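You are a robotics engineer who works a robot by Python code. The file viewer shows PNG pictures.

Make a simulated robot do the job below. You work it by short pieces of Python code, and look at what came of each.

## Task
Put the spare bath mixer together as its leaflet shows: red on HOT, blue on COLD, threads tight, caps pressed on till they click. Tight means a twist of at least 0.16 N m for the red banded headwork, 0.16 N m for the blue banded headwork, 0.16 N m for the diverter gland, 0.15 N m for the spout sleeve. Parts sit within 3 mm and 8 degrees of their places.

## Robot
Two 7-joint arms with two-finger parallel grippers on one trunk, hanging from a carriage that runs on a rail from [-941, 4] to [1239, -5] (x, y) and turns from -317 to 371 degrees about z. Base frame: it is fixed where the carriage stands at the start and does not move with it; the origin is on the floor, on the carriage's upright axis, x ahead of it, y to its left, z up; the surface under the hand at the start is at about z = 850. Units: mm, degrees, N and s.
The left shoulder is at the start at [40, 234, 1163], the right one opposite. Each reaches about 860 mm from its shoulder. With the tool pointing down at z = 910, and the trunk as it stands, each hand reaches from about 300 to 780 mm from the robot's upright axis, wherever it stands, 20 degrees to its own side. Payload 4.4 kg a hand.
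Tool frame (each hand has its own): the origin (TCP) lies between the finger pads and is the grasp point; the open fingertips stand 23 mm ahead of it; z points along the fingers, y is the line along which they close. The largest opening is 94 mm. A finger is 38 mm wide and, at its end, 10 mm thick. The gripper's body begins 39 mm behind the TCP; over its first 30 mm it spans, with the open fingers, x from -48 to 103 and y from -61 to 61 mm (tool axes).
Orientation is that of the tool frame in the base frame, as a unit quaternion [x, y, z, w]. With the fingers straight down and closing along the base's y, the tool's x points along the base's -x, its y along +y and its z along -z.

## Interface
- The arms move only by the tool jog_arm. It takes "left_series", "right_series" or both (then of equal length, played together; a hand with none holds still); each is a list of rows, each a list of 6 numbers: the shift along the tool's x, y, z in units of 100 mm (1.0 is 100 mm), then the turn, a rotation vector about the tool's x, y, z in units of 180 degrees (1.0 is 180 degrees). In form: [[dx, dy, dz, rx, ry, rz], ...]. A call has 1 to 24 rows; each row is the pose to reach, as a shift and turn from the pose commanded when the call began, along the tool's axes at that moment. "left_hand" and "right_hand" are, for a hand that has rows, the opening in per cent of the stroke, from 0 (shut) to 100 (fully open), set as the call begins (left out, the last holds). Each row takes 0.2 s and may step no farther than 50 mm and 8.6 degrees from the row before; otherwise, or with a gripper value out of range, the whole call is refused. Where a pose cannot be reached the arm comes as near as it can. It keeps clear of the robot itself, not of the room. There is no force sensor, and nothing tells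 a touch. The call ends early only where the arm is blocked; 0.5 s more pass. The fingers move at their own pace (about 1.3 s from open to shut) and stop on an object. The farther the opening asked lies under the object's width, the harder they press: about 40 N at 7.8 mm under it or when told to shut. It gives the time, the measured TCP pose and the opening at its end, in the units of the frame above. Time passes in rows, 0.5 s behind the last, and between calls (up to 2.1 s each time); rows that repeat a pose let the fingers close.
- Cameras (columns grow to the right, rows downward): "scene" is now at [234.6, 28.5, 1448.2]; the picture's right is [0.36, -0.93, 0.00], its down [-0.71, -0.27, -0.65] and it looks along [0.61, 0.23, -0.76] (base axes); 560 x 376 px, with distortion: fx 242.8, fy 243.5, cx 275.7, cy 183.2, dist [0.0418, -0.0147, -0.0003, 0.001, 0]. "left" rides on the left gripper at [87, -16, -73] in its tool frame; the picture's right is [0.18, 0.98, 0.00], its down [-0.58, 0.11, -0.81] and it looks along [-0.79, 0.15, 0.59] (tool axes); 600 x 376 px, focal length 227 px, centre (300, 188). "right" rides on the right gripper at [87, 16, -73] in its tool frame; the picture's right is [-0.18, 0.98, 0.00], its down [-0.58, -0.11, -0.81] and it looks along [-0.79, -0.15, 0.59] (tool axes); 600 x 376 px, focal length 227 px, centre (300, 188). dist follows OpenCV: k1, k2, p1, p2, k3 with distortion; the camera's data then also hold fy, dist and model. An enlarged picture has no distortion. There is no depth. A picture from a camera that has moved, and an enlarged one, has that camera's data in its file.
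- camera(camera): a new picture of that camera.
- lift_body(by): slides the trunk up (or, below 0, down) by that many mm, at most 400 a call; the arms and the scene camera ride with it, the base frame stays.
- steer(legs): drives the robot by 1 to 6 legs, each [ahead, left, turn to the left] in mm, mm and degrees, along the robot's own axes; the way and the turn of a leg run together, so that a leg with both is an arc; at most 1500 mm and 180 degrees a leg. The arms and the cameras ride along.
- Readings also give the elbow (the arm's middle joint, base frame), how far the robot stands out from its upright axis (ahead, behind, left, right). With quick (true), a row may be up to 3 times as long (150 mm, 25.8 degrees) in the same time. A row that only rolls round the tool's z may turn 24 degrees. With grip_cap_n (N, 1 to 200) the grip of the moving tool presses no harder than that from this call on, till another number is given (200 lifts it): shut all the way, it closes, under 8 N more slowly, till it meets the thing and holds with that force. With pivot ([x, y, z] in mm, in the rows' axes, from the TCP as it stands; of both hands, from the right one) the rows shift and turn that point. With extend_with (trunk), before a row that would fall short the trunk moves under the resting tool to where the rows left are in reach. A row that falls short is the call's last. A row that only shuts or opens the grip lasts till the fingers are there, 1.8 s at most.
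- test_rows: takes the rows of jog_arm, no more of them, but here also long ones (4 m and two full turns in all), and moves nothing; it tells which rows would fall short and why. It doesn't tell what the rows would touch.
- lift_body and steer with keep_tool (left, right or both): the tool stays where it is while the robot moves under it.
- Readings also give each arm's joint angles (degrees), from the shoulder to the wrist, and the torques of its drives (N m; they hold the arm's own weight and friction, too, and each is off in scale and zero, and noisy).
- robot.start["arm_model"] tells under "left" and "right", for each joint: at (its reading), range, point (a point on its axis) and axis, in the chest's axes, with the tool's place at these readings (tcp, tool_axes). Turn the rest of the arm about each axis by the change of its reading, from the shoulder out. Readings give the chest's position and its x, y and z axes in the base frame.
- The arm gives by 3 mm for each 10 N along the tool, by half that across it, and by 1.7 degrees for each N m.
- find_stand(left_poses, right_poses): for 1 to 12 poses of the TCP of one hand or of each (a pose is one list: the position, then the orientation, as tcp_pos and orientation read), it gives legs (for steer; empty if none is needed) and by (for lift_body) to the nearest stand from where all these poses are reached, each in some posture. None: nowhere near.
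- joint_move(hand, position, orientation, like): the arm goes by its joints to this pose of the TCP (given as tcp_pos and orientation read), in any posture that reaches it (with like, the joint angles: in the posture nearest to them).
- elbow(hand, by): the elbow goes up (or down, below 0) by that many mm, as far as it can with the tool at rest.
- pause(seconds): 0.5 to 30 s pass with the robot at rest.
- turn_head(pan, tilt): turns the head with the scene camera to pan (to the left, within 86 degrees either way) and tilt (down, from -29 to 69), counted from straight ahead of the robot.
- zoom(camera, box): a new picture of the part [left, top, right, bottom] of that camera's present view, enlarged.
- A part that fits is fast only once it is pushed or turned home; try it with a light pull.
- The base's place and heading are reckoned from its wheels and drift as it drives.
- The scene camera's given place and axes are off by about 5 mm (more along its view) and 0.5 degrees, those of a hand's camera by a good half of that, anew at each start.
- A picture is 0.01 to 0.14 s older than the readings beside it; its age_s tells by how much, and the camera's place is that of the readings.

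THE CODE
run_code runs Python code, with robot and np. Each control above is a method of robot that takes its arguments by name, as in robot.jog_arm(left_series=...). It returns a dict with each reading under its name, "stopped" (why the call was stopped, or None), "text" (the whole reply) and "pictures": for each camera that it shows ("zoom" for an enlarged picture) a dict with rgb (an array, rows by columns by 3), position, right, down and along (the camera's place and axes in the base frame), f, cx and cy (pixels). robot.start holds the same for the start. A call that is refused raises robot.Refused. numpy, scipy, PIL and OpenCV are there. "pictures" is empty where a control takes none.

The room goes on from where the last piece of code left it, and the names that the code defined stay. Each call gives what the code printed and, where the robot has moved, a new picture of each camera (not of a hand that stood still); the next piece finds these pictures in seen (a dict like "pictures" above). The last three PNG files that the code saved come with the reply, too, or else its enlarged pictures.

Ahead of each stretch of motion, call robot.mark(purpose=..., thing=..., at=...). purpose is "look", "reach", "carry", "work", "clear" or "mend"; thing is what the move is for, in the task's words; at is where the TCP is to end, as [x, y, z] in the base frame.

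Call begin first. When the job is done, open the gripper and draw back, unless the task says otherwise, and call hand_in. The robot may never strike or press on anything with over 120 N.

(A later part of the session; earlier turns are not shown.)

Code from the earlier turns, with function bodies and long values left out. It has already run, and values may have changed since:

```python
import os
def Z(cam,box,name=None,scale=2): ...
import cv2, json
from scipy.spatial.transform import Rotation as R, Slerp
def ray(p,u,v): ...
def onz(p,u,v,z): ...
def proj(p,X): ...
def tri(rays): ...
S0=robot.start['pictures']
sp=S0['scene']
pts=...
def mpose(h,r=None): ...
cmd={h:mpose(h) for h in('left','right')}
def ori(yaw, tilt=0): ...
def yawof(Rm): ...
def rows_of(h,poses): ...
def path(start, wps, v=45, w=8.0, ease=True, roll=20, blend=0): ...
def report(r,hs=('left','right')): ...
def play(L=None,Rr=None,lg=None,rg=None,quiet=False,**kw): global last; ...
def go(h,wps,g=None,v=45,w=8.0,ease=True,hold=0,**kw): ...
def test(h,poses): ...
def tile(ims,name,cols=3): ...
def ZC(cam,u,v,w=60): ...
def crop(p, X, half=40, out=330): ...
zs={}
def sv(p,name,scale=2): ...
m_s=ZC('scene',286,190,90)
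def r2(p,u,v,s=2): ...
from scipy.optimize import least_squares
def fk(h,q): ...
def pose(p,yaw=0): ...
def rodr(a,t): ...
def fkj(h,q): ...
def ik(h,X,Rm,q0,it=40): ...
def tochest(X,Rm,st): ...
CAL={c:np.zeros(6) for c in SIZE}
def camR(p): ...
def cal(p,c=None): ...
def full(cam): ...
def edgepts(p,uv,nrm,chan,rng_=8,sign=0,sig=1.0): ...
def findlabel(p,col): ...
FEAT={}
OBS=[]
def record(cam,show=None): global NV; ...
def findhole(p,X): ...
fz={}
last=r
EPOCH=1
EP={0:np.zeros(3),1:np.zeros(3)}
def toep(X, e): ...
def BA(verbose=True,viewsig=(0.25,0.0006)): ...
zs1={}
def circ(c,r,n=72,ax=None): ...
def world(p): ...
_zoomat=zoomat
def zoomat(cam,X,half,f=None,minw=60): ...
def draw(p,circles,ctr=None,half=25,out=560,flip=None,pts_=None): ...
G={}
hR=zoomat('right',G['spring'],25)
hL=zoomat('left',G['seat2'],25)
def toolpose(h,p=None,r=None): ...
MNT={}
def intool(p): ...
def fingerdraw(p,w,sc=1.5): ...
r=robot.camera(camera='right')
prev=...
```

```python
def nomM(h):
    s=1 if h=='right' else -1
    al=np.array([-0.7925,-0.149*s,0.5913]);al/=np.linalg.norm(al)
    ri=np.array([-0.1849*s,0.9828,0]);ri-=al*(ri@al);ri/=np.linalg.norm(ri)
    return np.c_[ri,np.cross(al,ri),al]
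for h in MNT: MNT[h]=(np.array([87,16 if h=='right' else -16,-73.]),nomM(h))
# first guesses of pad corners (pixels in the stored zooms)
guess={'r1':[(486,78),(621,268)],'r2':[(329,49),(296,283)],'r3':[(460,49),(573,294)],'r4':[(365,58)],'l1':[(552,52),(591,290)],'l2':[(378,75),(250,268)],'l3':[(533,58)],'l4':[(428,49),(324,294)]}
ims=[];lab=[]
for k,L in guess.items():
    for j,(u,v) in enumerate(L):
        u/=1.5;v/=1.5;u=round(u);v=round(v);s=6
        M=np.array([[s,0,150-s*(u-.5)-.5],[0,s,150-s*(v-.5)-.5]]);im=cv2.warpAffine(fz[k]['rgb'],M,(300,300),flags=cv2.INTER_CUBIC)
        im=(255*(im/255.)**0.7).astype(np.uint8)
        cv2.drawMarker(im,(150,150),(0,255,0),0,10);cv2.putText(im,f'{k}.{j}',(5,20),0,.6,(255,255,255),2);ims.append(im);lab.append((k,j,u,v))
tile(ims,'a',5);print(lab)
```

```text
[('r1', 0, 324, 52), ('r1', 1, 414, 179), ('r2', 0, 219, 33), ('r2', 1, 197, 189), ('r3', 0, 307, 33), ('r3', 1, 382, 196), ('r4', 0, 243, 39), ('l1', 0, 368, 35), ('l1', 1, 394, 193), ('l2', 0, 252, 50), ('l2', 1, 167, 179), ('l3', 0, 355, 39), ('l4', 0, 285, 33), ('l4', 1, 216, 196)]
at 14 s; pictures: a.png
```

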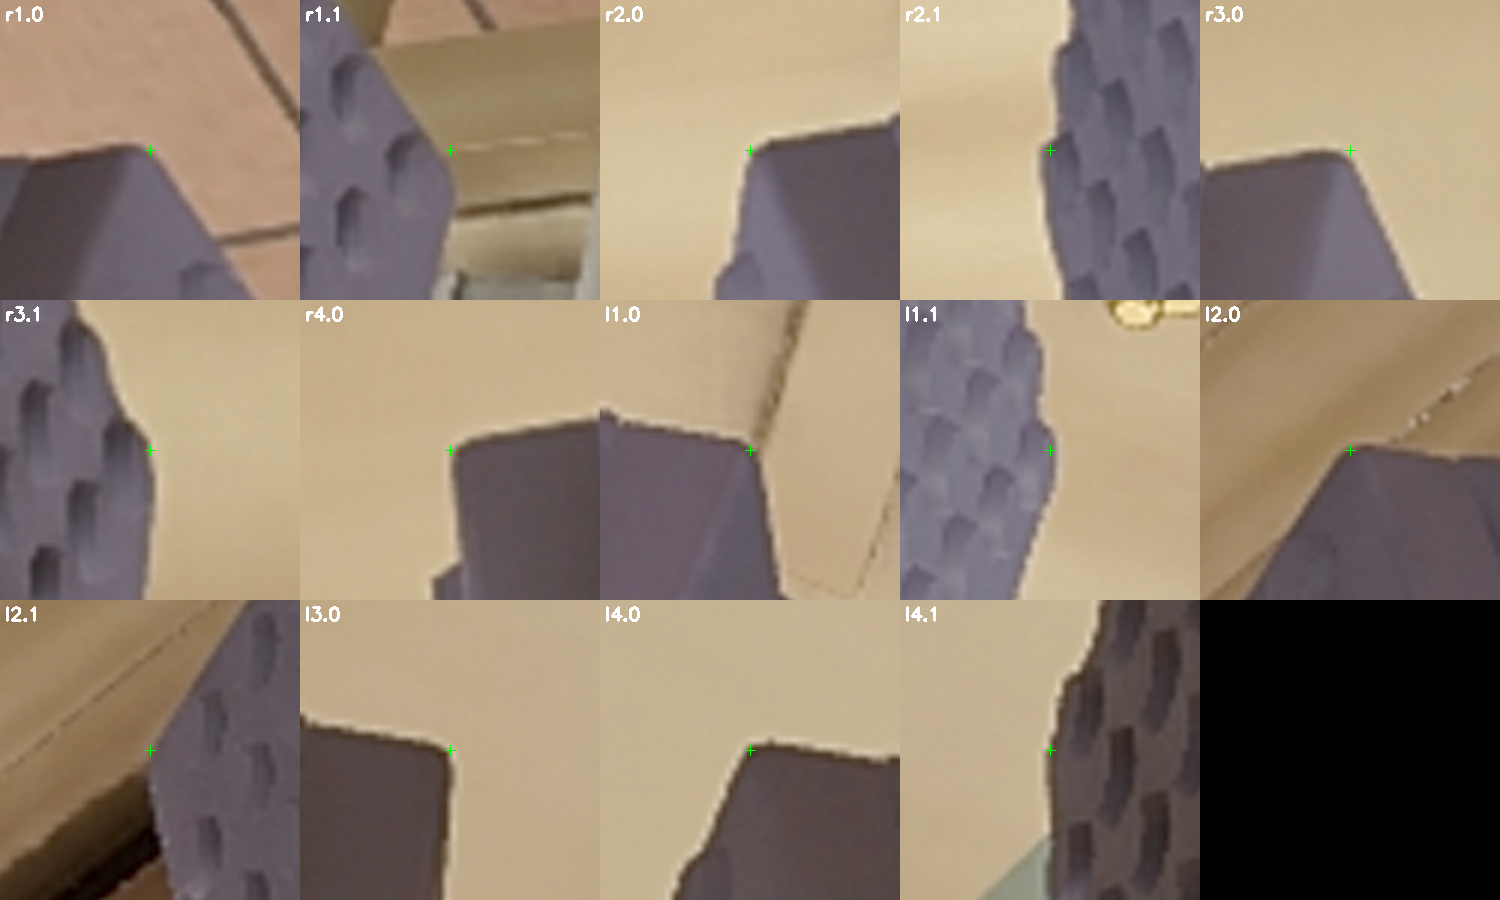

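```python
off={('r1',0):(-.5,-1.3),('r1',1):(1.5,4.7),('r2',0):(.2,-.7),('r3',0):(-.7,-.3),('r3',1):(1.2,5),('r4',0):(.2,-1.2),('l1',0):(1.3,-1.2),('l1',1):(1.2,4.7),('l2',0):(-.5,-1.3),('l2',1):(-.7,3.3),('l3',0):(.8,-.8),('l4',0):(-.2,-1.7),('l4',1):(-1,4.2)}
FOBS=[]
for k,j,u,v in lab:
    if (k,j) in off:
        p=fz[k];d=np.array([(u+off[k,j][0]-p['cx'])/p['f'],(v+off[k,j][1]-p['cy'])/p['f'],1]);d/=np.linalg.norm(d)
        w={'r1':93.8,'r2':93.8,'r3':39.9,'r4':39.9,'l1':93.9,'l2':93.9,'l3':39.6,'l4':39.6}[k]
        FOBS.append((p['cam'],d,1 if j==0 else -1,-1 if k[1] in'13' else 1,w))
VT={5:[410.3,364.0,1185.4],6:[429.3,-229.7,1150.0],7:[390,479.5,1149.6],9:[618.9,482.5,1150.3],10:[666.6,-229.0,1149.5],11:[588.2,-70.9,975.4],12:[670.3,530.3,974.6]}
def tool_from_cam(p):
    h=p['cam'];Rt=camR(p)@MNT[h][1].T
    return np.array(p['position'])-Rt@MNT[h][0],R.from_matrix(Rt)
FG=np.array([19,1.0,23.]);VIEW={}
def BA(verbose=True,viewsig=(0.7,0.0008),mix=0.0):
    global FG
    fs=sorted({o['f'] for o in OBS});cams=list(CAL);eps=[e for e in sorted({o['ep'] for o in OBS}) if e!=EPOCH];vs=sorted({o['view'] for o in OBS})
    x0=np.r_[np.concatenate([FEAT[f] for f in fs]),np.concatenate([CAL[c] for c in cams]),np.concatenate([EP.get(e,np.zeros(3)) for e in eps]),np.zeros(6*len(vs)),FG]
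    a=3*len(fs);b=a+18;c_=b+3*len(eps)
    fi=np.array([fs.index(o['f']) for o in OBS]);ci=np.array([cams.index(o['p']['cam']) for o in OBS]);vi=np.array([vs.index(o['view']) for o in OBS])
    ei=np.array([eps.index(o['ep']) if o['ep'] in eps else len(eps) for o in OBS])
    M=np.array([camR(o['p']) for o in OBS]);P=np.array([o['p']['position']+(mix*(VT[o['view']]-tool_from_cam(o['p'])[0]) if o['view'] in VT else 0) for o in OBS])
    xy=np.array([[(o['uv'][0]-o['p']['cx'])/o['p']['f'],(o['uv'][1]-o['p']['cy'])/o['p']['f'],1] for o in OBS]);xy/=np.linalg.norm(xy,axis=1)[:,None]
    wt=np.array([o.get('w',1) for o in OBS])
    def geo(x):
        F=x[:a].reshape(-1,3)[fi];C=x[a:b].reshape(-1,6)[ci];E=np.r_[x[b:c_].reshape(-1,3),[[0,0,0]]][ei];V=x[c_:-3].reshape(-1,6)[vi]
        d=F-[700,170,0];co,si=np.cos(E[:,2]),np.sin(E[:,2])
        F=np.c_[700+co*d[:,0]-si*d[:,1]+E[:,0],170+si*d[:,0]+co*d[:,1]+E[:,1],d[:,2]]
        Xc=np.einsum('nji,nj->ni',M,F-P-V[:,:3])-C[:,:3];Xc=R.from_rotvec(C[:,3:]+V[:,3:]).inv().apply(Xc)
        return np.cross(Xc,xy),np.linalg.norm(Xc,axis=1)
    def fing(x):
        C=x[a:b].reshape(-1,6);fa,fd,fz_=x[-3:];out=[]
        for h,d,sx,sy,w in FOBS:
            c=C[cams.index(h)];X=MNT[h][1].T@(np.array([sx*fa,sy*(w/2+fd),fz_])-MNT[h][0])-c[:3];X=X-np.cross(c[3:],X)
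            out.append(np.cross(X,d))
        return np.array(out)
    def res(x):
        e,d=geo(x);C=x[a:b].reshape(-1,6);F=x[:a].reshape(-1,3)
        sg=np.array([[5,5,12,.009,.009,.009],[3,3,3,.005,.005,.005],[3,3,3,.005,.005,.005]])
        lz=np.array([F[i,2] for i,f in enumerate(fs) if f[:-1] in('hot','cold')]);hz=np.array([F[i,2] for i,f in enumerate(fs) if f in('h0','h1','h2')])
        return np.r_[(e*(wt/(0.05+d*0.00015))[:,None]).ravel(),(C/sg).ravel(),(x[b:c_].reshape(-1,3)/[4,4,.008]).ravel(),(x[c_:-3].reshape(-1,6)/np.repeat(viewsig,3)).ravel(),(x[:a]-x0[:a])/100,fing(x).ravel()/0.12,(x[-3:]-[19,1,22.8])/[.7,1,.3],(lz-lz.mean())/.1,(hz-hz.mean())/.2]
    s=least_squares(res,x0,x_scale='jac');x=s.x;FG=x[-3:]
    sd=np.sqrt(np.diag(np.linalg.inv(s.jac.T@s.jac)))
    for i,f in enumerate(fs): FEAT[f]=x[3*i:3*i+3].copy()
    for i,c in enumerate(cams):
        CAL[c]=x[a+6*i:a+6*i+6].copy()
        if verbose: print(c,CAL[c][:3],np.degrees(CAL[c][3:]),'sd',sd[a+6*i:a+6*i+3],np.degrees(sd[a+6*i+3:a+6*i+6]))
    for i,e in enumerate(eps): EP[e]=x[b+3*i:b+3*i+3].copy()
    EP[EPOCH]=np.zeros(3)
    e,d=geo(x);e=np.linalg.norm(e,axis=1);V=x[c_:-3].reshape(-1,6)
    for v,q in zip(vs,V): VIEW[v]=q.copy()
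    if verbose:
        print('cost %.1f'%s.cost,'n',len(OBS),'rms',np.sqrt((e**2).mean()).round(3),'worst',[(OBS[i]['f'],OBS[i]['view'],float(e[i].round(2))) for i in np.argsort(-e)[:3]],{k:(v[:2],float(round(np.degrees(v[2]),2))) for k,v in EP.items()},'finger',FG,np.abs(fing(x)).max().round(2))
        print('views',{v:q[:3] for v,q in list(zip(vs,V))[-8:]},'rot rms',np.degrees(V[:,3:].std()).round(3))
        print({f:FEAT[f] for f in fs if f in('cold0','hot3','h0','h2') or f[-1] not in '0123'})
BA(mix=0);BA(mix=1);BA(mix=0.5)
```

```text
scene [-0.89 -1.42 15.57] [ 0.1   0.31 -0.1 ] sd [1.27 1.52 1.1 ] [0.14 0.11 0.07]
left [-0.26  1.95 -1.3 ] [ 0.28 -0.03 -0.04] sd [0.2  0.36 0.38] [0.11 0.08 0.05]
right [ 3.45 -0.06  1.67] [-0.21 -0.03  0.05] sd [0.19 0.39 0.39] [0.13 0.08 0.06]
cost 24.2 n 57 rms 0.045 worst [('h1', 4, 0.1), ('cold3', 6, 0.09), ('h0', 4, 0.08)] {0: (array([ 0.06, -0.13]), 0.01), 1: (array([0., 0.]), 0.0)} finger [18.68  0.79 22.81] 0.39
views {6: array([ 0.07,  0.27, -0.03]), 7: array([ 0.23, -0.06, -0.02]), 8: array([ 0.07, -0.01, -0.12]), 9: array([-0.78, -0.16, -0.57]), 10: array([ 0.21, -0.51, -0.12]), 11: array([0.72, 0.19, 0.65]), 12: array([-0.11,  0.42, -0.21]), 13: array([-0.1 ,  0.07, -0.17])} rot rms 0.013
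{'cold0': array([613.38,  67.54, 870.71]), 'h0': array([819.49, 405.12, 871.71]), 'h2': array([817.95, -34.42, 871.76]), 'hot3': array([614.21, 265.74, 870.7 ])}
scene [-2.07 -1.84 14.89] [ 0.15  0.38 -0.17] sd [1.27 1.52 1.1 ] [0.14 0.11 0.07]
left [-0.28  1.68 -1.38] [ 0.15 -0.02 -0.09] sd [0.2  0.36 0.38] [0.11 0.08 0.05]
right [ 3.27 -0.02  1.55] [-0.2   0.05  0.07] sd [0.19 0.39 0.39] [0.13 0.08 0.06]
cost 22.5 n 57 rms 0.042 worst [('h1', 4, 0.1), ('h0', 5, 0.09), ('cold3', 6, 0.08)] {0: (array([-0.53,  0.03]), -0.01), 1: (array([0., 0.]), 0.0)} finger [18.71  0.8  22.8 ] 0.4
views {6: array([0.63, 0.01, 0.07]), 7: array([ 0.27,  0.46, -0.16]), 8: array([ 0.24, -0.04, -0.08]), 9: array([ 0.11, -0.01,  0.09]), 10: array([-0.17,  0.26,  0.01]), 11: array([-0.17, -0.22,  0.22]), 12: array([-0.1 , -0.02, -0.49]), 13: array([ 0.07,  0.04, -0.13])} rot rms 0.009
{'cold0': array([614.03,  68.07, 871.41]), 'h0': array([820.  , 405.88, 872.5 ]), 'h2': array([819. , -33.9, 872.6]), 'hot3': array([614.67, 266.29, 871.41])}
scene [-1.48 -1.63 15.23] [ 0.12  0.35 -0.13] sd [1.27 1.52 1.1 ] [0.14 0.11 0.07]
left [-0.27  1.82 -1.34] [ 0.21 -0.03 -0.06] sd [0.2  0.36 0.38] [0.11 0.08 0.05]
right [ 3.36 -0.04  1.61] [-0.21  0.01  0.06] sd [0.19 0.39 0.39] [0.13 0.08 0.06]
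cost 21.5 n 57 rms 0.042 worst [('h1', 4, 0.1), ('cold3', 6, 0.09), ('h0', 5, 0.07)] {0: (array([-0.24, -0.05]), -0.0), 1: (array([0., 0.]), 0.0)} finger [18.69  0.79 22.8 ] 0.39
views {6: array([0.35, 0.14, 0.02]), 7: array([ 0.25,  0.2 , -0.09]), 8: array([ 0.16, -0.02, -0.1 ]), 9: array([-0.33, -0.09, -0.24]), 10: array([ 0.02, -0.13, -0.05]), 11: array([ 0.27, -0.02,  0.44]), 12: array([-0.11,  0.2 , -0.35]), 13: array([-0.02,  0.05, -0.15])} rot rms 0.009
{'cold0': array([613.7 ,  67.8 , 871.06]), 'h0': array([819.74, 405.5 , 872.1 ]), 'h2': array([818.47, -34.16, 872.18]), 'hot3': array([614.44, 266.02, 871.06])}
at 14 s; pictures: none, as the robot has not moved
```

```python
from scipy.ndimage import gaussian_filter
from scipy.optimize import minimize
_BA=BA
def BA(**k): return _BA(mix=0.5,**k)
OFFS={c:np.zeros(3) for c in CAL}     # true minus given camera place at the present rest pose
def world(p):
    g=cal(p);g['position']=g['position']+p.get('off',0);e=EP[p.get('ep',EPOCH)]
    if np.any(e):
        Rz=R.from_euler('z',-e[2]);g['position']=Rz.apply(g['position']-[700+e[0],170+e[1],0])+[700,170,0]
        for k in('right','down','along'): g[k]=Rz.apply(g[k])
    return g
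def zoomat(cam,X,half,f=None,minw=60):
    p=_zoomat(cam,X,half,f,minw)
    if p is not None: p['ep']=EPOCH;p['off']=OFFS[cam].copy()
    return p
def viewoff(v):
    o=[o for o in OBS if o['view']==v][0]
    return VIEW[v][:3]+(0.5*(VT[v]-tool_from_cam(o['p'])[0]) if v in VT else 0)
OFFS['right']=hR['off']=viewoff(11);OFFS['left']=hL['off']=viewoff(12);OFFS['scene']=viewoff(13)
def sample(g,P):
    uv=proj(g,P.reshape(-1,3));a=g['_f'];H,W=a.shape[:2]
    mx=(uv[:,0]-.5).astype(np.float32).reshape(P.shape[:2]);my=(uv[:,1]-.5).astype(np.float32).reshape(P.shape[:2])
    return cv2.remap(a,mx,my,cv2.INTER_CUBIC,borderMode=cv2.BORDER_REPLICATE)
def prep(p):
    g=world(p);g['_f']=np.sqrt(cv2.GaussianBlur(p['rgb'].astype(np.float32),(0,0),0.8)+5)*16;return g
def polar(g,c,rs,th):
    P=np.stack([c[0]+np.cos(th)[:,None]*rs,c[1]+np.sin(th)[:,None]*rs,c[2]+0*th[:,None]*rs],-1)
    I=sample(g,P);return np.linalg.norm(np.gradient(I,rs,axis=1),axis=2)
def ring(p,c0,r0,dr=1.0,search=2.5,arc=None,g=None,fixr=False):
    g=g or prep(p);c0=np.array(c0,float)
    th=np.linspace(0,2*np.pi,90,endpoint=False)
    if arc is not None:   # (middle, half width) in degrees from the direction toward the camera
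        d=g['position']-c0;th=np.arctan2(d[1],d[0])+np.radians(arc[0]+np.linspace(-arc[1],arc[1],90))
    rs=np.arange(r0-dr-.2,r0+dr+.21,0.1);best=(-1,)
    for dx in np.arange(-search,search+.01,.25):
        for dy in np.arange(-search,search+.01,.25):
            c=c0+[dx,dy,0];pr=np.tanh(polar(g,c,rs,th)/60).mean(0)[2:-2];i=pr.argmax()
            if pr[i]>best[0]: best=(pr[i],c,rs[2+i])
    _,c,r=best
    if fixr: r=r0
    for w in(0.45,0.3,0.25):
        rs=np.arange(r-w,r+w+.001,0.025);Gm=polar(g,c,rs,th);i=Gm.argmax(1);ok=(i>0)&(i<len(rs)-1)&(Gm.max(1)>8)
        if ok.sum()<10: break
        A=np.c_[np.cos(th),np.sin(th),np.ones(len(th))*(0 if fixr else 1)][ok];y=rs[i][ok]-r;wt=np.ones(len(y))
        for k in range(6):
            s=np.linalg.lstsq(A*wt[:,None],y*wt,rcond=None)[0];e=y-A@s;wt=1/np.sqrt(1+(e/0.06)**2)
        c=c+[s[0],s[1],0];r+=s[2]
    return c,r,float((np.abs(e)<0.12).sum()/len(th)) if ok.sum()>=10 else 0.
def ringtri(ps,c0,r0,dr=1.0,search=2.5,arc=None):
    c0=np.array(c0,float)
    for it in range(2):
        out=[ring(p,c0,r0,dr,search if it==0 else 1,arc) for p in ps]
        rays=[(world(p)['position'],(o[0]-world(p)['position'])/np.linalg.norm(o[0]-world(p)['position'])) for p,o in zip(ps,out)]
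        c0,e=tri(rays)
    print('  ',c0,'miss',np.round(e,2),'r',[round(float(o[1]),2) for o in out],'q',[round(o[2],2) for o in out])
    return c0
G['spring']=ringtri([hR,zs['spring'],zs1['spring']],[589,-71.5,882],5.9,.4)
G['seat2']=ringtri([hL,zs['seat2'],zs1['seat2']],[669,531.5,880],5.0,.4)
G['seat1']=ringtri([zs['seat1'],zs1['seat1']],G['seat1'],5.0,.4)
hm=zoomat('right',G['cold'],25)
for k in('hot','mid','cold'): G[k]=ringtri([m_s,zs1[k]]+([hm] if k=='cold' else []),[691,G[k][1],940],11.3,.5)
c=G['spring'];d=G['seat2'];e=G['cold']
tile([draw(hR,[(c,8.7),(c,5.9),([c[0],c[1],861],9.5)]),draw(hL,[(d,8.5),(d,5),([d[0],d[1],861],9.5)]),draw(hm,[(e,17),(e,11.3)]),draw(zs1['cold'],[(e,17),(e,11.3),(e-[0,0,12],10.3)])],'a',2)
```

```text
[590.97 -70.95 880.21] miss [0.41 0.3  0.16] r [5.55, 5.59, 5.49] q [0.49, 0.57, 0.88]
   [670.21 532.95 878.53] miss [0.33 0.45 0.26] r [5.09, 4.75, 4.99] q [1.0, 0.48, 0.57]
   [532.11 177.4  878.68] miss [0.19 0.19] r [5.0, 5.13] q [0.68, 0.89]
   [690.09 242.17 941.4 ] miss [0.23 0.23] r [11.28, 11.42] q [0.33, 0.82]
   [691.   167.59 938.99] miss [0.42 0.42] r [10.64, 11.47] q [0.48, 0.86]
   [688.1   91.66 942.42] miss [0.41 0.31 0.13] r [10.47, 10.61, 10.95] q [0.5, 0.56, 0.37]
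at 14 s; pictures: a.png
```

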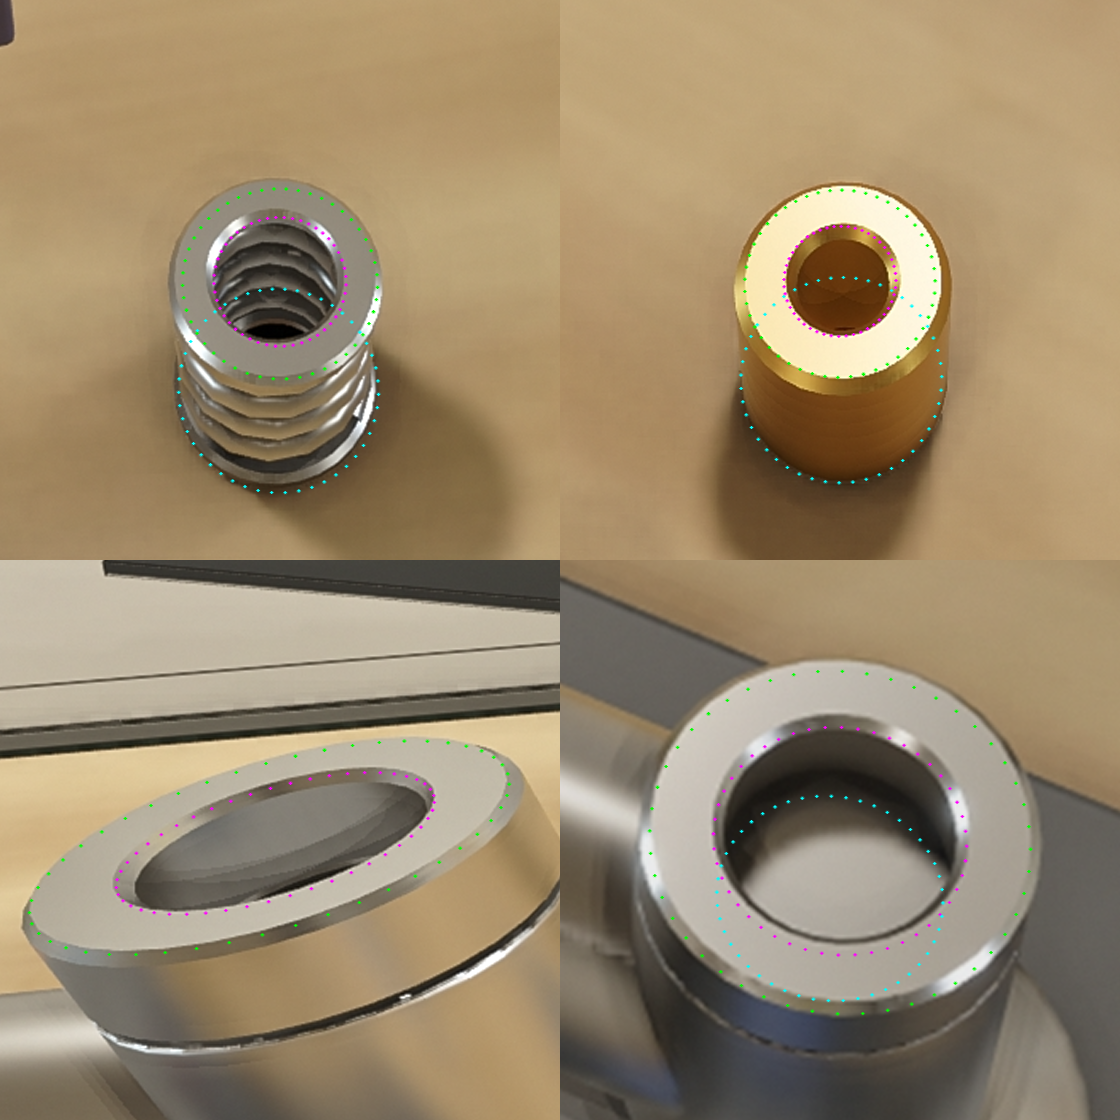

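```python
NEAR=(0,95);FAR=(180,70);ALL=(0,178)
def chring(s):  # chamfered ring: ro, ri, co, ci [, h]
    L=[(s['ro']-s['co'],0,ALL),(s['ro'],-s['co'],NEAR),(s['ri']+s['ci'],0,ALL),(s['ri'],-s['ci'],FAR)]
    if 'h' in s: L.append((s['ro'],-s['h'],(0,65)))
    return L
def mpts(circs,c,g,n=50,tilt=(0,0)):
    d=g['position']-c;a0=np.arctan2(d[1],d[0]);P=[];Tn=[]
    for r,dz,arc in circs:
        th=a0+np.radians(arc[0]+np.linspace(-arc[1],arc[1],max(8,int(n*arc[1]/178))))
        P.append(np.c_[r*np.cos(th),r*np.sin(th),dz+0*th]);Tn.append(np.c_[-np.sin(th),np.cos(th),0*th])
    P=np.concatenate(P);Tn=np.concatenate(Tn)
    if np.any(tilt): Rt=R.from_rotvec([tilt[0],tilt[1],0]);P=Rt.apply(P);Tn=Rt.apply(Tn)
    return P+c,Tn
def prep(p,g=None):
    g=dict(g or world(p));a=np.sqrt(cv2.GaussianBlur(p['rgb'].astype(np.float32),(0,0),1.0)+5)*16
    g['_gx']=cv2.Sobel(a,cv2.CV_32F,1,0,ksize=3)/8;g['_gy']=cv2.Sobel(a,cv2.CV_32F,0,1,ksize=3)/8;return g
def gradn(g,uv,n):
    sh=uv.shape[:-1];mx=(uv[...,0]-.5).astype(np.float32).reshape(sh[0],-1);my=(uv[...,1]-.5).astype(np.float32).reshape(sh[0],-1)
    gx=cv2.remap(g['_gx'],mx,my,cv2.INTER_LINEAR).reshape(sh+(3,));gy=cv2.remap(g['_gy'],mx,my,cv2.INTER_LINEAR).reshape(sh+(3,))
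    return np.linalg.norm(gx*n[...,0:1]+gy*n[...,1:2],axis=-1)
def normals(g,P,Tn):
    uv=proj(g,P);t=proj(g,P+Tn*.01)-uv;t/=np.linalg.norm(t,axis=1)[:,None];return uv,np.c_[t[:,1],-t[:,0]]
def search(g,circs,c,rng_=3,step=.15):
    P,Tn=mpts(circs,c,g);uv,n=normals(g,P,Tn);a=np.arange(-rng_,rng_+.01,step);D=np.array([[x,y,0] for x in a for y in a])
    UV=proj(g,(P[None]+D[:,None]).reshape(-1,3)).reshape(len(D),-1,2)
    sc=np.tanh(gradn(g,UV,n[None])/8).mean(1);return c+D[sc.argmax()]
def fit(ps,c0,shape,model=chring,free=('x','y'),rng_=3,gs=None,quiet=False,wins=(.5,.4,.3,.25,.2)):
    gs=gs or [prep(p) for p in ps];c=np.array(c0,float);s=dict(shape)
    if rng_:
        cs=[search(g,model(s),c,rng_) for g in gs]
        if 'z' in free and len(gs)>1: c=tri([(g['position'],(k-g['position'])/np.linalg.norm(k-g['position'])) for g,k in zip(gs,cs)])[0]
        else: c=cs[0]
    s.update(x=c[0],y=c[1],z=c[2]);s.setdefault('tx',0);s.setdefault('ty',0)
    def pts_(s,g): return mpts(model(s),np.array([s['x'],s['y'],s['z']]),g,70,(s['tx'],s['ty']))
    for w in wins:
        E=[]
        for g in gs:
            P,Tn=pts_(s,g);uv,n=normals(g,P,Tn);k=g['f']/((P.mean(0)-g['position'])@g['along'])
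            t=np.linspace(-1,1,41)*max(w*k,1.6);Gm=gradn(g,uv[:,None]+t[None,:,None]*n[:,None],n[:,None]);i=Gm.argmax(1)
            ok=(i>0)&(i<40)&(Gm.max(1)>1.5);E.append((uv+t[i][:,None]*n,n,ok*np.tanh(Gm.max(1)/5),k))
        x0=np.array([s[f] for f in free],float)
        def res(x):
            q=dict(s);q.update(zip(free,x))
            return np.concatenate([((proj(g,pts_(q,g)[0])-e)*n).sum(1)*wt/(0.4+0.03*k) for g,(e,n,wt,k) in zip(gs,E)]+[(x-x0)*0.3])
        o=least_squares(res,x0,loss='soft_l1');s.update(zip(free,map(float,o.x)))
    c=np.array([s['x'],s['y'],s['z']]);q=[round(float((np.abs(((proj(g,pts_(s,g)[0])-e)*n).sum(1))<1.2)[wt>0].sum()/len(wt)),2) for g,(e,n,wt,k) in zip(gs,E)]
    if not quiet: print('  fit',c,{f:round(s[f],3) for f in free if f not in'xyz'},'q',q)
    for f in 'xyz': s.pop(f)
    return c,s
def show(p,c,s,model=chring,half=25,out=560,g=None,extra=()):
    g=g or world(p);X=np.array(c,float);u,v=proj(g,X);d=(X-g['position'])@g['along'];sc=out/(2*half*g['f']/d)*(1 if p['cam']=='scene' else -1)
    M=np.array([[sc,0,out/2-sc*(u-.5)-.5],[0,sc,out/2-sc*(v-.5)-.5]]);im=cv2.warpAffine(p['rgb'],M,(out,out),flags=cv2.INTER_CUBIC)
    L=[(mpts(model(s),X,g,40,(s.get('tx',0),s.get('ty',0)))[0],(0,255,0))]+[(circ(cc,rr,40),col) for (cc,rr),col in zip(extra,[(255,0,255),(0,255,255),(255,255,0),(255,60,60)]*3)]
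    for P,col in L:
        for q in proj(g,P):
            x,y=(q-[u,v])*sc+out/2-.5
            if abs(x)<5000 and abs(y)<5000: cv2.circle(im,(int(round(x*16)),int(round(y*16))),14,col,-1,cv2.LINE_AA,4)
    return im
SH={};F7=('x','y','z','ro','ri','co','ci')
G['spring'],SH['spring']=fit([hR,zs['spring'],zs1['spring']],[591,-71,880.5],dict(ro=9.5,ri=5.3,co=.7,ci=.7),free=F7)
G['seat2'],SH['seat']=fit([hL,zs['seat2'],zs1['seat2']],[670,533,880],dict(ro=9.6,ri=4.1,co=1,ci=1),free=F7)
G['seat1'],_=fit([zs['seat1'],zs1['seat1']],[532,177,880],SH['seat'],free=('x','y','z'))
G['cold'],SH['post']=fit([m_s,zs1['cold'],hm],[690,92,941],dict(ro=18,ri=10.5,co=1,ci=1),free=F7)
for k in('hot','mid'): G[k],_=fit([m_s,zs1[k]],[690,G[k][1],941],SH['post'],free=('x','y','z'))
tile([show(hR,G['spring'],SH['spring']),show(hL,G['seat2'],SH['seat']),show(zs1['seat1'],G['seat1'],SH['seat']),show(hm,G['cold'],SH['post']),show(zs1['cold'],G['cold'],SH['post']),show(m_s,G['mid'],SH['post'])],'a',3)
```

```text
fit [591.42 -70.95 880.52] {'ro': 9.834, 'ri': 5.218, 'co': 0.629, 'ci': 0.696} q [0.64, 0.54, 0.69]
  fit [670.37 532.72 878.78] {'ro': 9.727, 'ri': 4.102, 'co': 0.959, 'ci': 0.969} q [1.0, 0.56, 0.83]
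  fit [532.11 177.49 878.58] {} q [0.72, 0.94]
  fit [689.11  92.12 942.39] {'ro': 17.96, 'ri': 10.427, 'co': 0.989, 'ci': 0.991} q [0.61, 0.96, 0.78]
  fit [690.14 242.4  941.5 ] {} q [0.49, 0.95]
  fit [689.92 167.33 941.43] {} q [0.6, 0.95]
at 14 s; pictures: a.png
```

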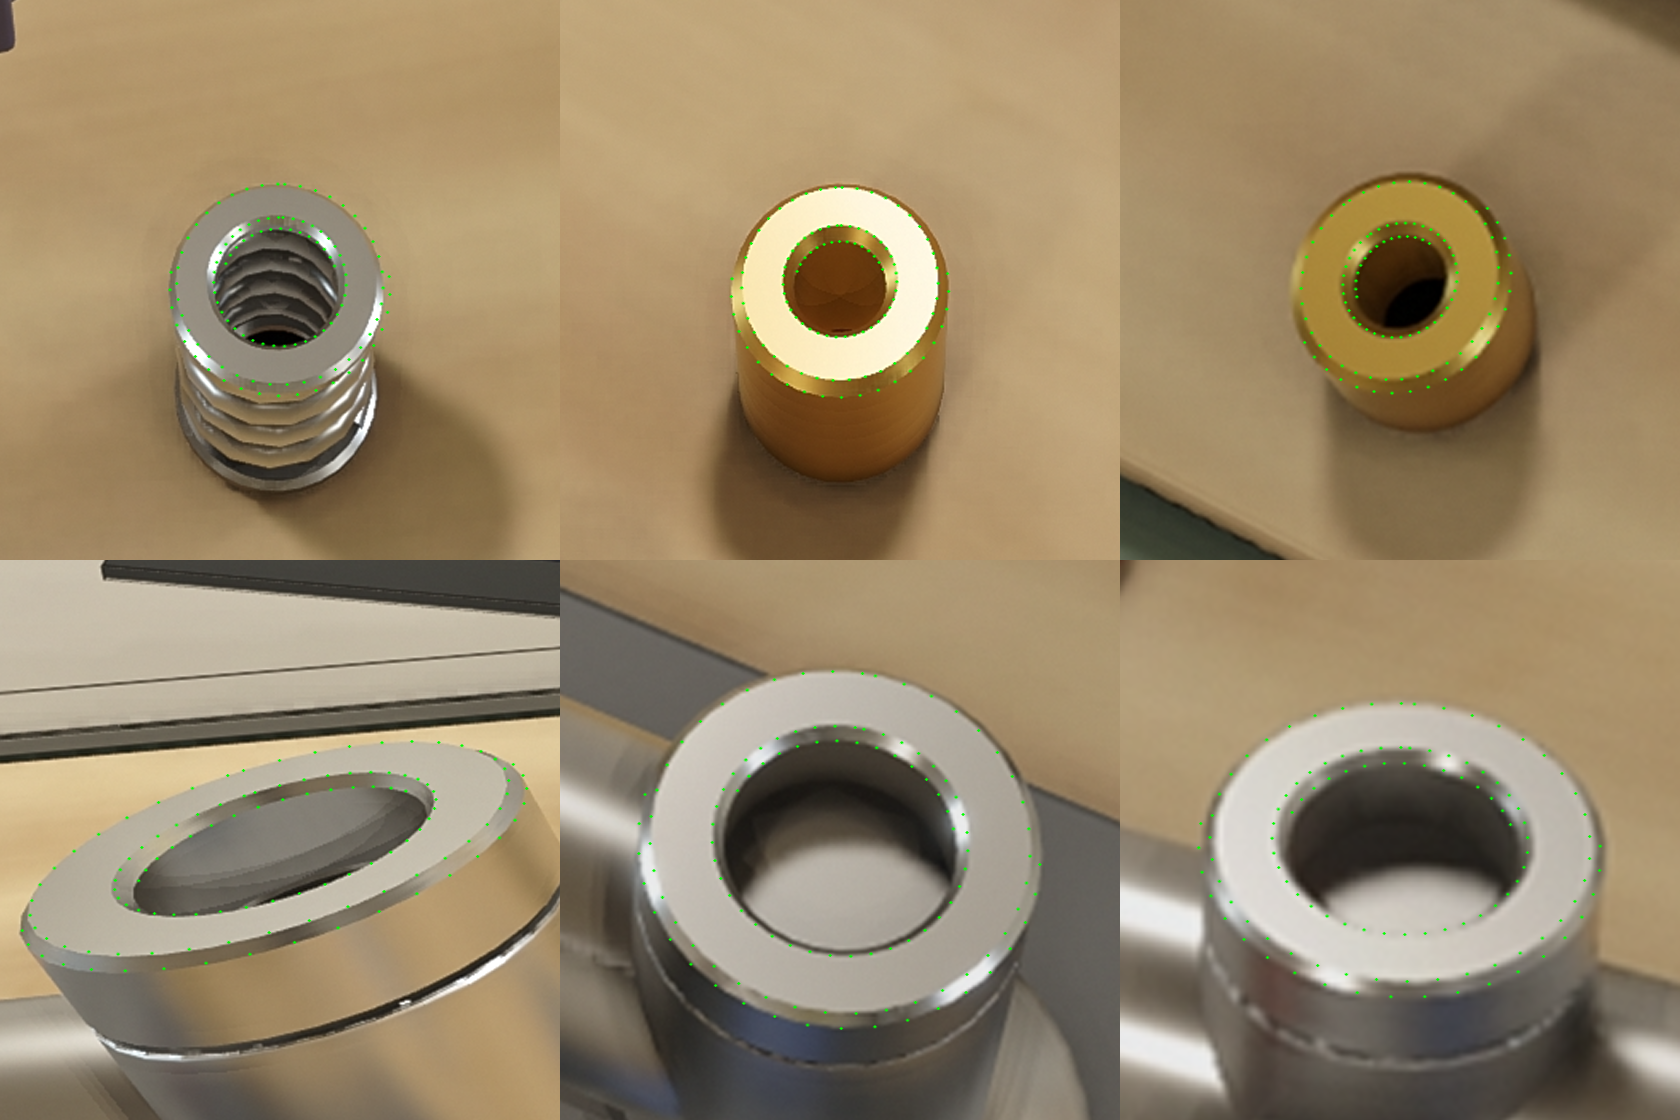

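```python
TRUE={};ERR={}
def locate(cam,f=None,quiet=True):
    # translation of the camera from labels and holes in view
    n0=len(OBS)
    import io,contextlib
    with contextlib.redirect_stdout(io.StringIO()): record(cam)
    return OBS[n0:]
def state(h,feat=True,keep=True):
    f=full(h);P,Rt=tool_from_cam(f);tc=np.array(last[h+'_tcp_pos'],float)
    off=0.5*(tc-P);n=0
    if feat:
        ob=locate(h);n=len(ob)
        if ob:
            VT[ob[0]['view']]=tc
            A=np.eye(3)/0.5**2;b=A@off
            for o in ob:
                o_,d=ray(cal(o['p']),*o['uv']);L=np.linalg.norm(FEAT[o['f']]-o_);M=(np.eye(3)-np.outer(d,d))/(0.12+0.0008*L)**2/max(1,n/3);A+=M;b+=M@(FEAT[o['f']]-o_)
            off=np.linalg.solve(A,b)
    OFFS[h]=off;TRUE[h]=(P+off,Rt);ERR[h]=P+off-cmd[h][0]
    print(h,'true',P+off,'true-cmd',ERR[h],'rot',np.degrees((Rt*cmd[h][1].inv()).as_rotvec()),'| cam',P-cmd[h][0],'tcp',tc-cmd[h][0],'feat',n)
    return f
for h,p in(('right',hR),('left',hL)):
    P,Rt=tool_from_cam(p);TRUE[h]=(P+p['off'],Rt);ERR[h]=TRUE[h][0]-cmd[h][0];print(h,ERR[h],np.degrees((Rt*cmd[h][1].inv()).as_rotvec()))
SH['spring'].update(ro=9.6,ri=5.3);G['spring'],SH['spring']=fit([hR],G['spring'],SH['spring'],free=('x','y','ro','ri','co','ci'),rng_=1)
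gR=G['spring']+[0,0,23-8];gL=G['seat2']+[0,0,23-7]
robot.mark(purpose='reach',thing='spring (right) and valve seat (left)',at=list(map(float,gR)))
r=play(L=path(cmd['left'],[(gL-ERR['left'],ori(20))],v=30),Rr=path(cmd['right'],[(gR-ERR['right'],ori(0))],v=30))
ims=[]
for h,k,sh in(('right','spring','spring'),('left','seat2','seat')):
    f=state(h);p=zoomat(h,G[k],25,f);c,s=fit([p],G[k],SH[sh],free=('x','y','z'),rng_=1.5);ims.append(show(p,c,s,half=30));print(k,'in tool',TRUE[h][1].inv().apply(c-TRUE[h][0]))
tile(ims,'a',2)
```

```text
right [-2.37  0.23  0.47] [-0.11 -0.03 -0.03]
left [-0.08 -0.78 -1.61] [-0.16 -0.07 -0.31]
  fit [591.48 -70.6  880.52] {'ro': 9.626, 'ri': 5.482, 'co': 0.621, 'ci': 0.68} q [0.82]
left t 15.0 pos [670.7 533.  896.1] yaw 19.7 dev [ 0.26 -0.5  -0.3 ] [-0.07 -0.25 -0.3 ] grip 39.6 q [105.5, 78.7, -124.8, 97.9, 90.4, -70.0, 37.6] tq [10.85, -5.64, 8.89, 0.28, 0.05, -0.11, 0.01]
right t 15.0 pos [593. -70. 893.] yaw -0.0 dev [-0.86  0.83 -2.04] [-0.11  0.    0.  ] grip 39.9 q [86.5, 28.9, -105.6, 126.7, -103.0, 78.2, -80.0] tq [19.01, 0.34, 7.47, 0.75, 0.05, 0.01, 0.17]
right true [592.56 -69.9  894.  ] true-cmd [-1.3   0.93 -1.04] rot [-0.12  0.09  0.1 ] | cam [-1.74  1.03 -0.04] tcp [-0.86  0.83 -2.04] feat 0
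  fit [591.58 -70.64 879.96] {} q [0.92]
spring in tool [ 0.96 -0.71 14.04]
left true [670.61 531.52 896.08] true-cmd [ 0.16 -1.98 -0.31] rot [ 0.01 -0.11 -0.25] | cam [ 0.06 -1.73 -1.75] tcp [ 0.26 -0.5  -0.3 ] feat 1
  fit [670.98 532.96 877.99] {} q [0.92]
seat2 in tool [-0.8   1.24 18.1 ]
at 15 s; pictures: scene, right, left, a.png
```

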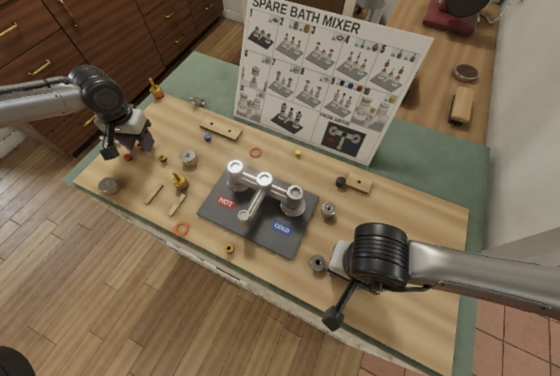

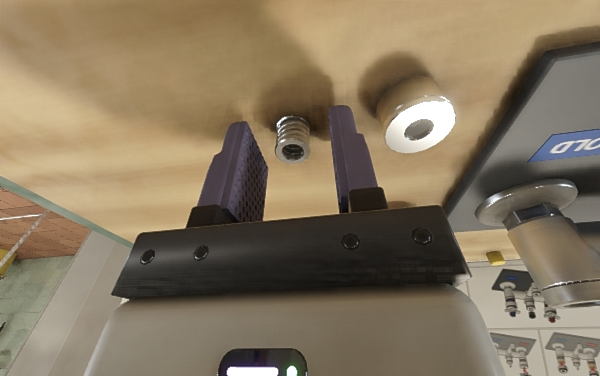

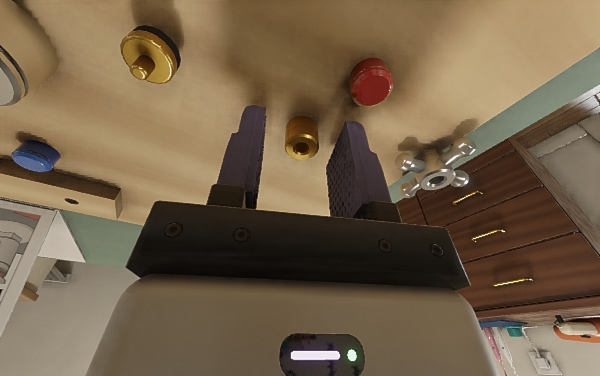

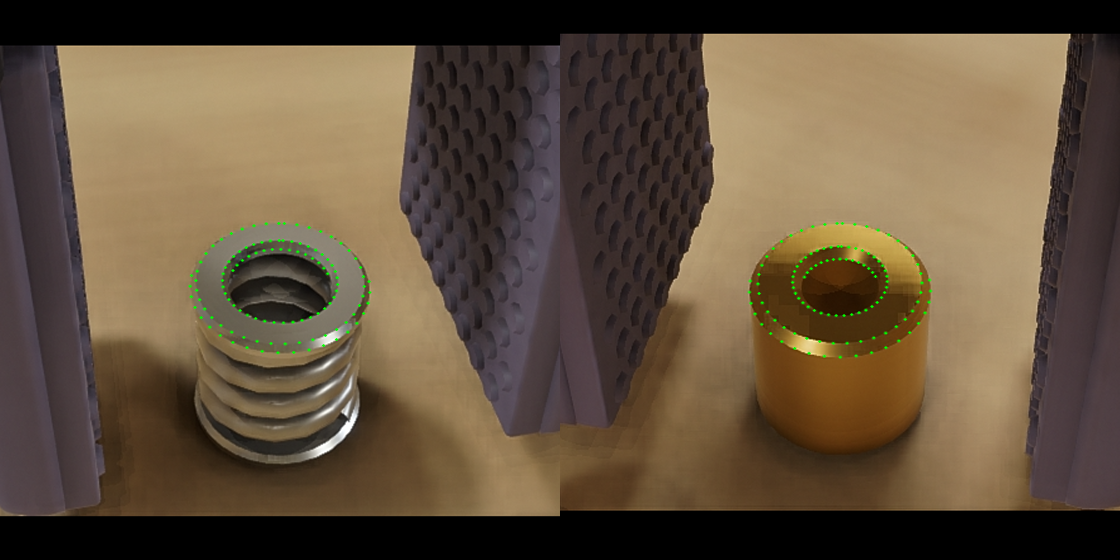

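```python
def rel(h,d,tool=False):
    p,Rm=cmd[h];return (p+(Rm.apply(d) if tool else np.array(d,float)),Rm)
robot.mark(purpose='reach',thing='spring (right) and valve seat (left)',at=list(map(float,gR)))
a=rel('left',[-.5,1.0,2.0],True);b=rel('right',[.6,-.6,0],True)
r=play(L=[a]*5,Rr=[b]*5,lg=0,rg=0,grip_cap_n=20)
INH={}
def held(h,shape,guess,model=chring,free=('x','y','z'),half=22,rng_=2.5):
    f=full(h);P,Rt=tool_from_cam(f);o=OFFS[h];OFFS[h]=np.zeros(3)
    X=P+Rt.apply(guess);p=zoomat(h,X,half,f);OFFS[h]=o
    c,s=fit([p],X,shape,model,free=free,rng_=rng_);t=Rt.inv().apply(c-P);print(h,'held at',t);INH[h]=t
    return show(p,c,s,model,half=half+5)
ims=[held('right',SH['spring'],[0,0,14]),held('left',SH['seat'],[0,0,16])];tile(ims,'a',2)
```

```text
left t 16.5 pos [670.9 534.1 894.6] yaw 19.7 dev [ 0.33 -0.52  0.2 ] [-0.07 -0.25 -0.3 ] grip 18.8 q [105.2, 78.5, -124.8, 97.5, 90.4, -69.7, 37.3] tq [10.2, -6.27, 8.44, 0.44, 0.09, -0.02, 0.02]
right t 16.5 pos [592.7 -71.6 893.3] yaw -0.0 dev [-0.56 -0.17 -1.74] [-0.11  0.    0.  ] grip 18.6 q [86.6, 29.2, -105.6, 127.0, -103.0, 78.2, -80.0] tq [18.39, 0.25, 7.12, 0.52, 0.01, -0.07, 0.08]
  fit [591.42 -71.83 880.13] {} q [0.79]
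right held at [ 0.52 -0.04 14.85]
  fit [669.96 533.33 878.97] {} q [0.83]
left held at [ 0.38 -0.07 16.13]
at 16 s; pictures: scene, right, left, a.png
```

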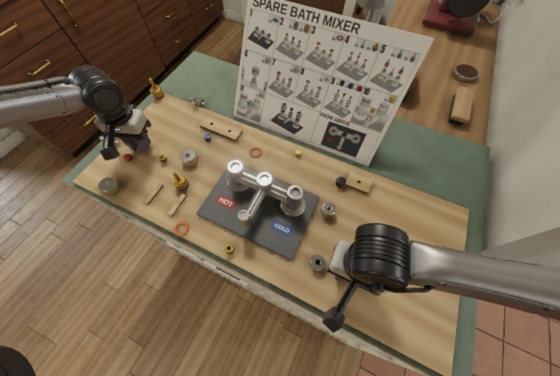

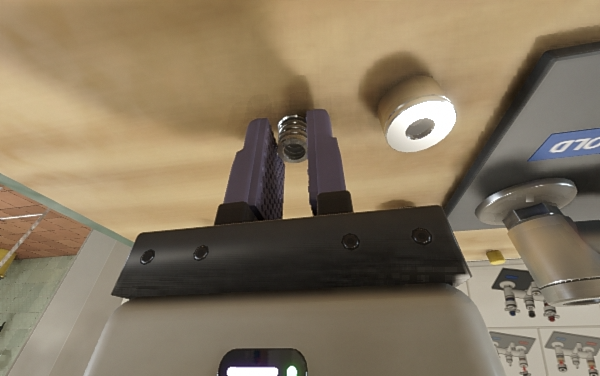

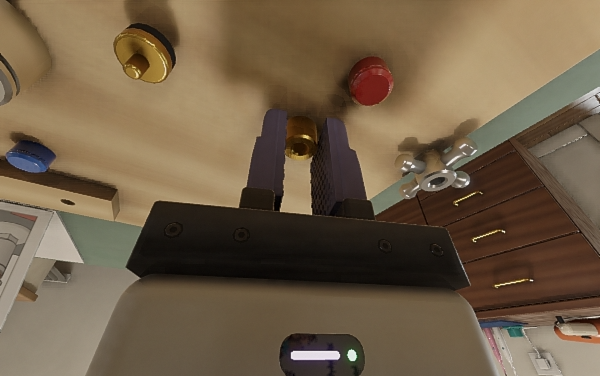

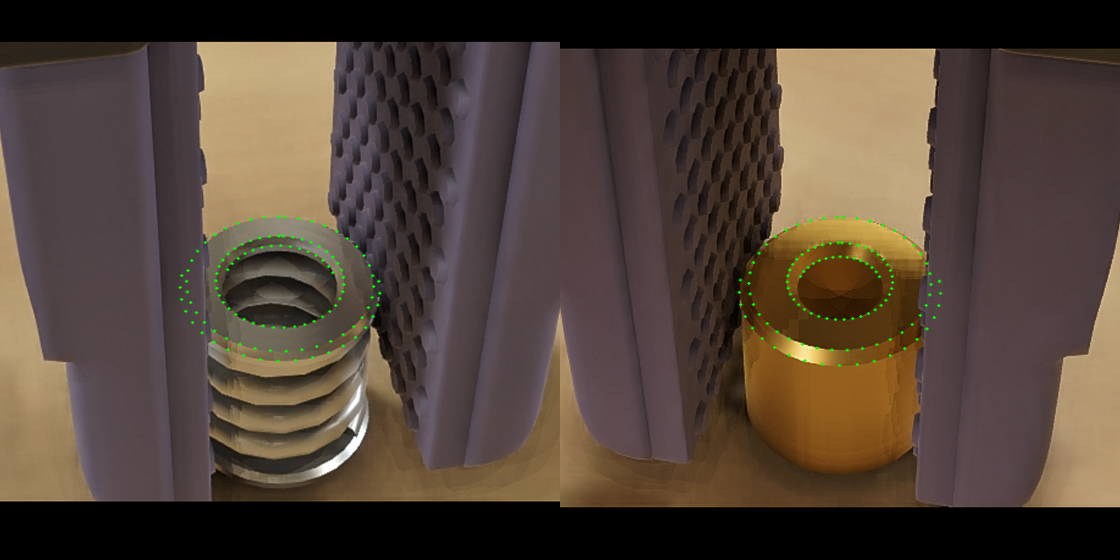

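```python
def arc(start,end,h0=80,h1=50,side0=(0,0),side1=(0,0),n=40,rot=(0.12,0.85)):
    (a,Ra),(b,Rb)=start,end;a=np.array(a,float);b=np.array(b,float)
    c1=a+[side0[0],side0[1],h0];c2=b+[side1[0],side1[1],h1];rv=(Ra.inv()*Rb).as_rotvec();out=[]
    for t in np.linspace(0,1,n+1)[1:]:
        s=np.clip((t-rot[0])/(rot[1]-rot[0]),0,1);s=s*s*(3-2*s)
        out.append(((1-t)**3*a+3*t*(1-t)**2*c1+3*t*t*(1-t)*c2+t**3*b,Ra*R.from_rotvec(rv*s)))
    return out
def timed(start,wps,v=42,w=7.8,v0=12,v1=8,acc=14):
    # rows along dense waypoints: slow at both ends, at most v mm and w degrees a row
    P=[start]+[(np.array(p,float),Rm) for p,Rm in wps]
    ds=np.array([max(np.linalg.norm(b[0]-a[0]),np.degrees((a[1].inv()*b[1]).magnitude())*v/w,1e-6) for a,b in zip(P[:-1],P[1:])]);T=np.r_[0,np.cumsum(ds)]
    for n in range(1,200):
        k=np.arange(n);st=np.minimum(np.minimum(v0+acc*k,v1+acc*k[::-1]),v)
        if st.sum()>=T[-1]: break
    out=[]
    for s in np.cumsum(st)/st.sum()*T[-1]:
        i=min(np.searchsorted(T,s,side='right')-1,len(ds)-1);f=min((s-T[i])/ds[i],1);(a,Ra),(b,Rb)=P[i],P[i+1]
        out.append((a+(b-a)*f,Ra*R.from_rotvec((Ra.inv()*Rb).as_rotvec()*f)))
    return out
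for k in pts:
    if k not in G: G[k]=onz(world(zs[k]),*proj(zs[k],onz(sp,*pts[k],858)),872)
OB={k:[G[k][0],G[k][1],r_,z] for k,r_,z in[('sleeve',19,882),('gland',19,892),('green',11,915),('black',14,885),('seat1',10,879),('blueHW',19,940),('shr1',22,890),('shr2',22,890),('jumper1',11,888),('redcap',11,874),('bluecap',11,874),('handle1',30,885),('handle2',30,885),('jumper2',11,880),('redHW',19,940),('yellow',9,876),('hot',18,942),('mid',18,942),('cold',18,942),('spout',13,942)]}
def clear(poses,below=23,w=40,skip=(),rpart=20):
    worst=(1e9,)
    for i,(p,Rm) in enumerate(poses):
        for k,(x,y,r_,z) in OB.items():
            if k in skip: continue
            t=Rm.inv().apply(np.array([x,y,z])-p)
            for nm,(x0,x1,y1,z1) in dict(fing=(-19,19,w/2+14,23),part=(-rpart,rpart,rpart,below),body=(-48,103,61,-39)).items():
                dh=np.hypot(max(x0-t[0],t[0]-x1,0),max(abs(t[1])-y1,0))-r_;c=max(dh,t[2]-z1)
                if c<worst[0]: worst=(round(float(c),1),k,nm,i)
    print('clearance',worst,'of',len(poses));return worst[0]
tR=G['mid']+[0,0,12+34.6]-ori(30).apply(INH['right']*[1,1,0]);tL=np.array([640,410,1020.])
pr=timed(cmd['right'],arc(cmd['right'],(tR-[-1.5,.5,-.3],ori(30)),120,50));pl=timed(cmd['left'],arc(cmd['left'],(tL,ori(-20)),120,10))
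assert clear(pr,35,20)>8 and clear(pl,35,20,skip=['redcap'])>8
robot.mark(purpose='carry',thing='spring',at=list(map(float,tR)))
r=play(L=pl,Rr=pr)
f=state('right');state('left');record('scene')
p=zoomat('right',G['mid'],28,f);c,s=fit([p],G['mid'],SH['post'],free=('x','y','z'),rng_=2)
tile([show(p,c,s,half=35),held('right',SH['spring'],INH['right']),held('left',SH['seat'],INH['left'])],'a',3)
```

```text
clearance (11.3, 'mid', 'part', 10) of 11
clearance (31.1, 'handle2', 'fing', 0) of 10
left t 19.1 pos [ 641.1  409.  1020. ] yaw -19.9 dev [ 1.1 -1.   0. ] [-0.23  0.04  0.08] grip 18.5 q [113.3, 77.9, -113.1, 119.4, 94.2, -87.3, 19.9] tq [9.59, -7.67, 9.01, -0.9, 0.05, 0.04, 0.0]
right t 19.1 pos [692.4 168.8 988.7] yaw 29.9 dev [0.55 1.68 0.37] [-0.22 -0.06 -0.09] grip 0.3 q [92.6, -7.3, -95.4, 79.3, -86.4, 85.1, -123.1] tq [21.56, 0.55, 8.03, -0.97, -0.06, -0.12, 0.19]
right true [690.92 167.54 988.16] true-cmd [-0.93  0.42 -0.17] rot [-0.29 -0.02 -0.18] | cam [-0.49 -0.11  0.85] tcp [0.55 1.68 0.37] feat 3
left true [ 640.88  408.43 1020.  ] true-cmd [ 0.88 -1.57 -0.  ] rot [-0.34 -0.03 -0.06] | cam [ 0.75 -2.15  0.04] tcp [ 1.1 -1.   0. ] feat 4
scene 18 [('cold', array([ 0.1,  0.2, -0. ])), ('hot', array([-0. , -0.1,  0. ])), ('h0', array([0.1, 0.2, 0. ])), ('h1', array([0. , 0.1, 0. ])), ('h2', array([0.1, 0. , 0. ]))]
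  fit [688.95 166.63 941.84] {} q [0.57]
  fit [687.75 168.9  975.15] {} q [0.1]
right held at [ 2.15  3.5  14.01]
  fit [ 640.35  407.79 1003.91] {} q [0.81]
left held at [ 0.39 -0.11 16.12]
at 19 s; pictures: scene, right, left, a.png
```

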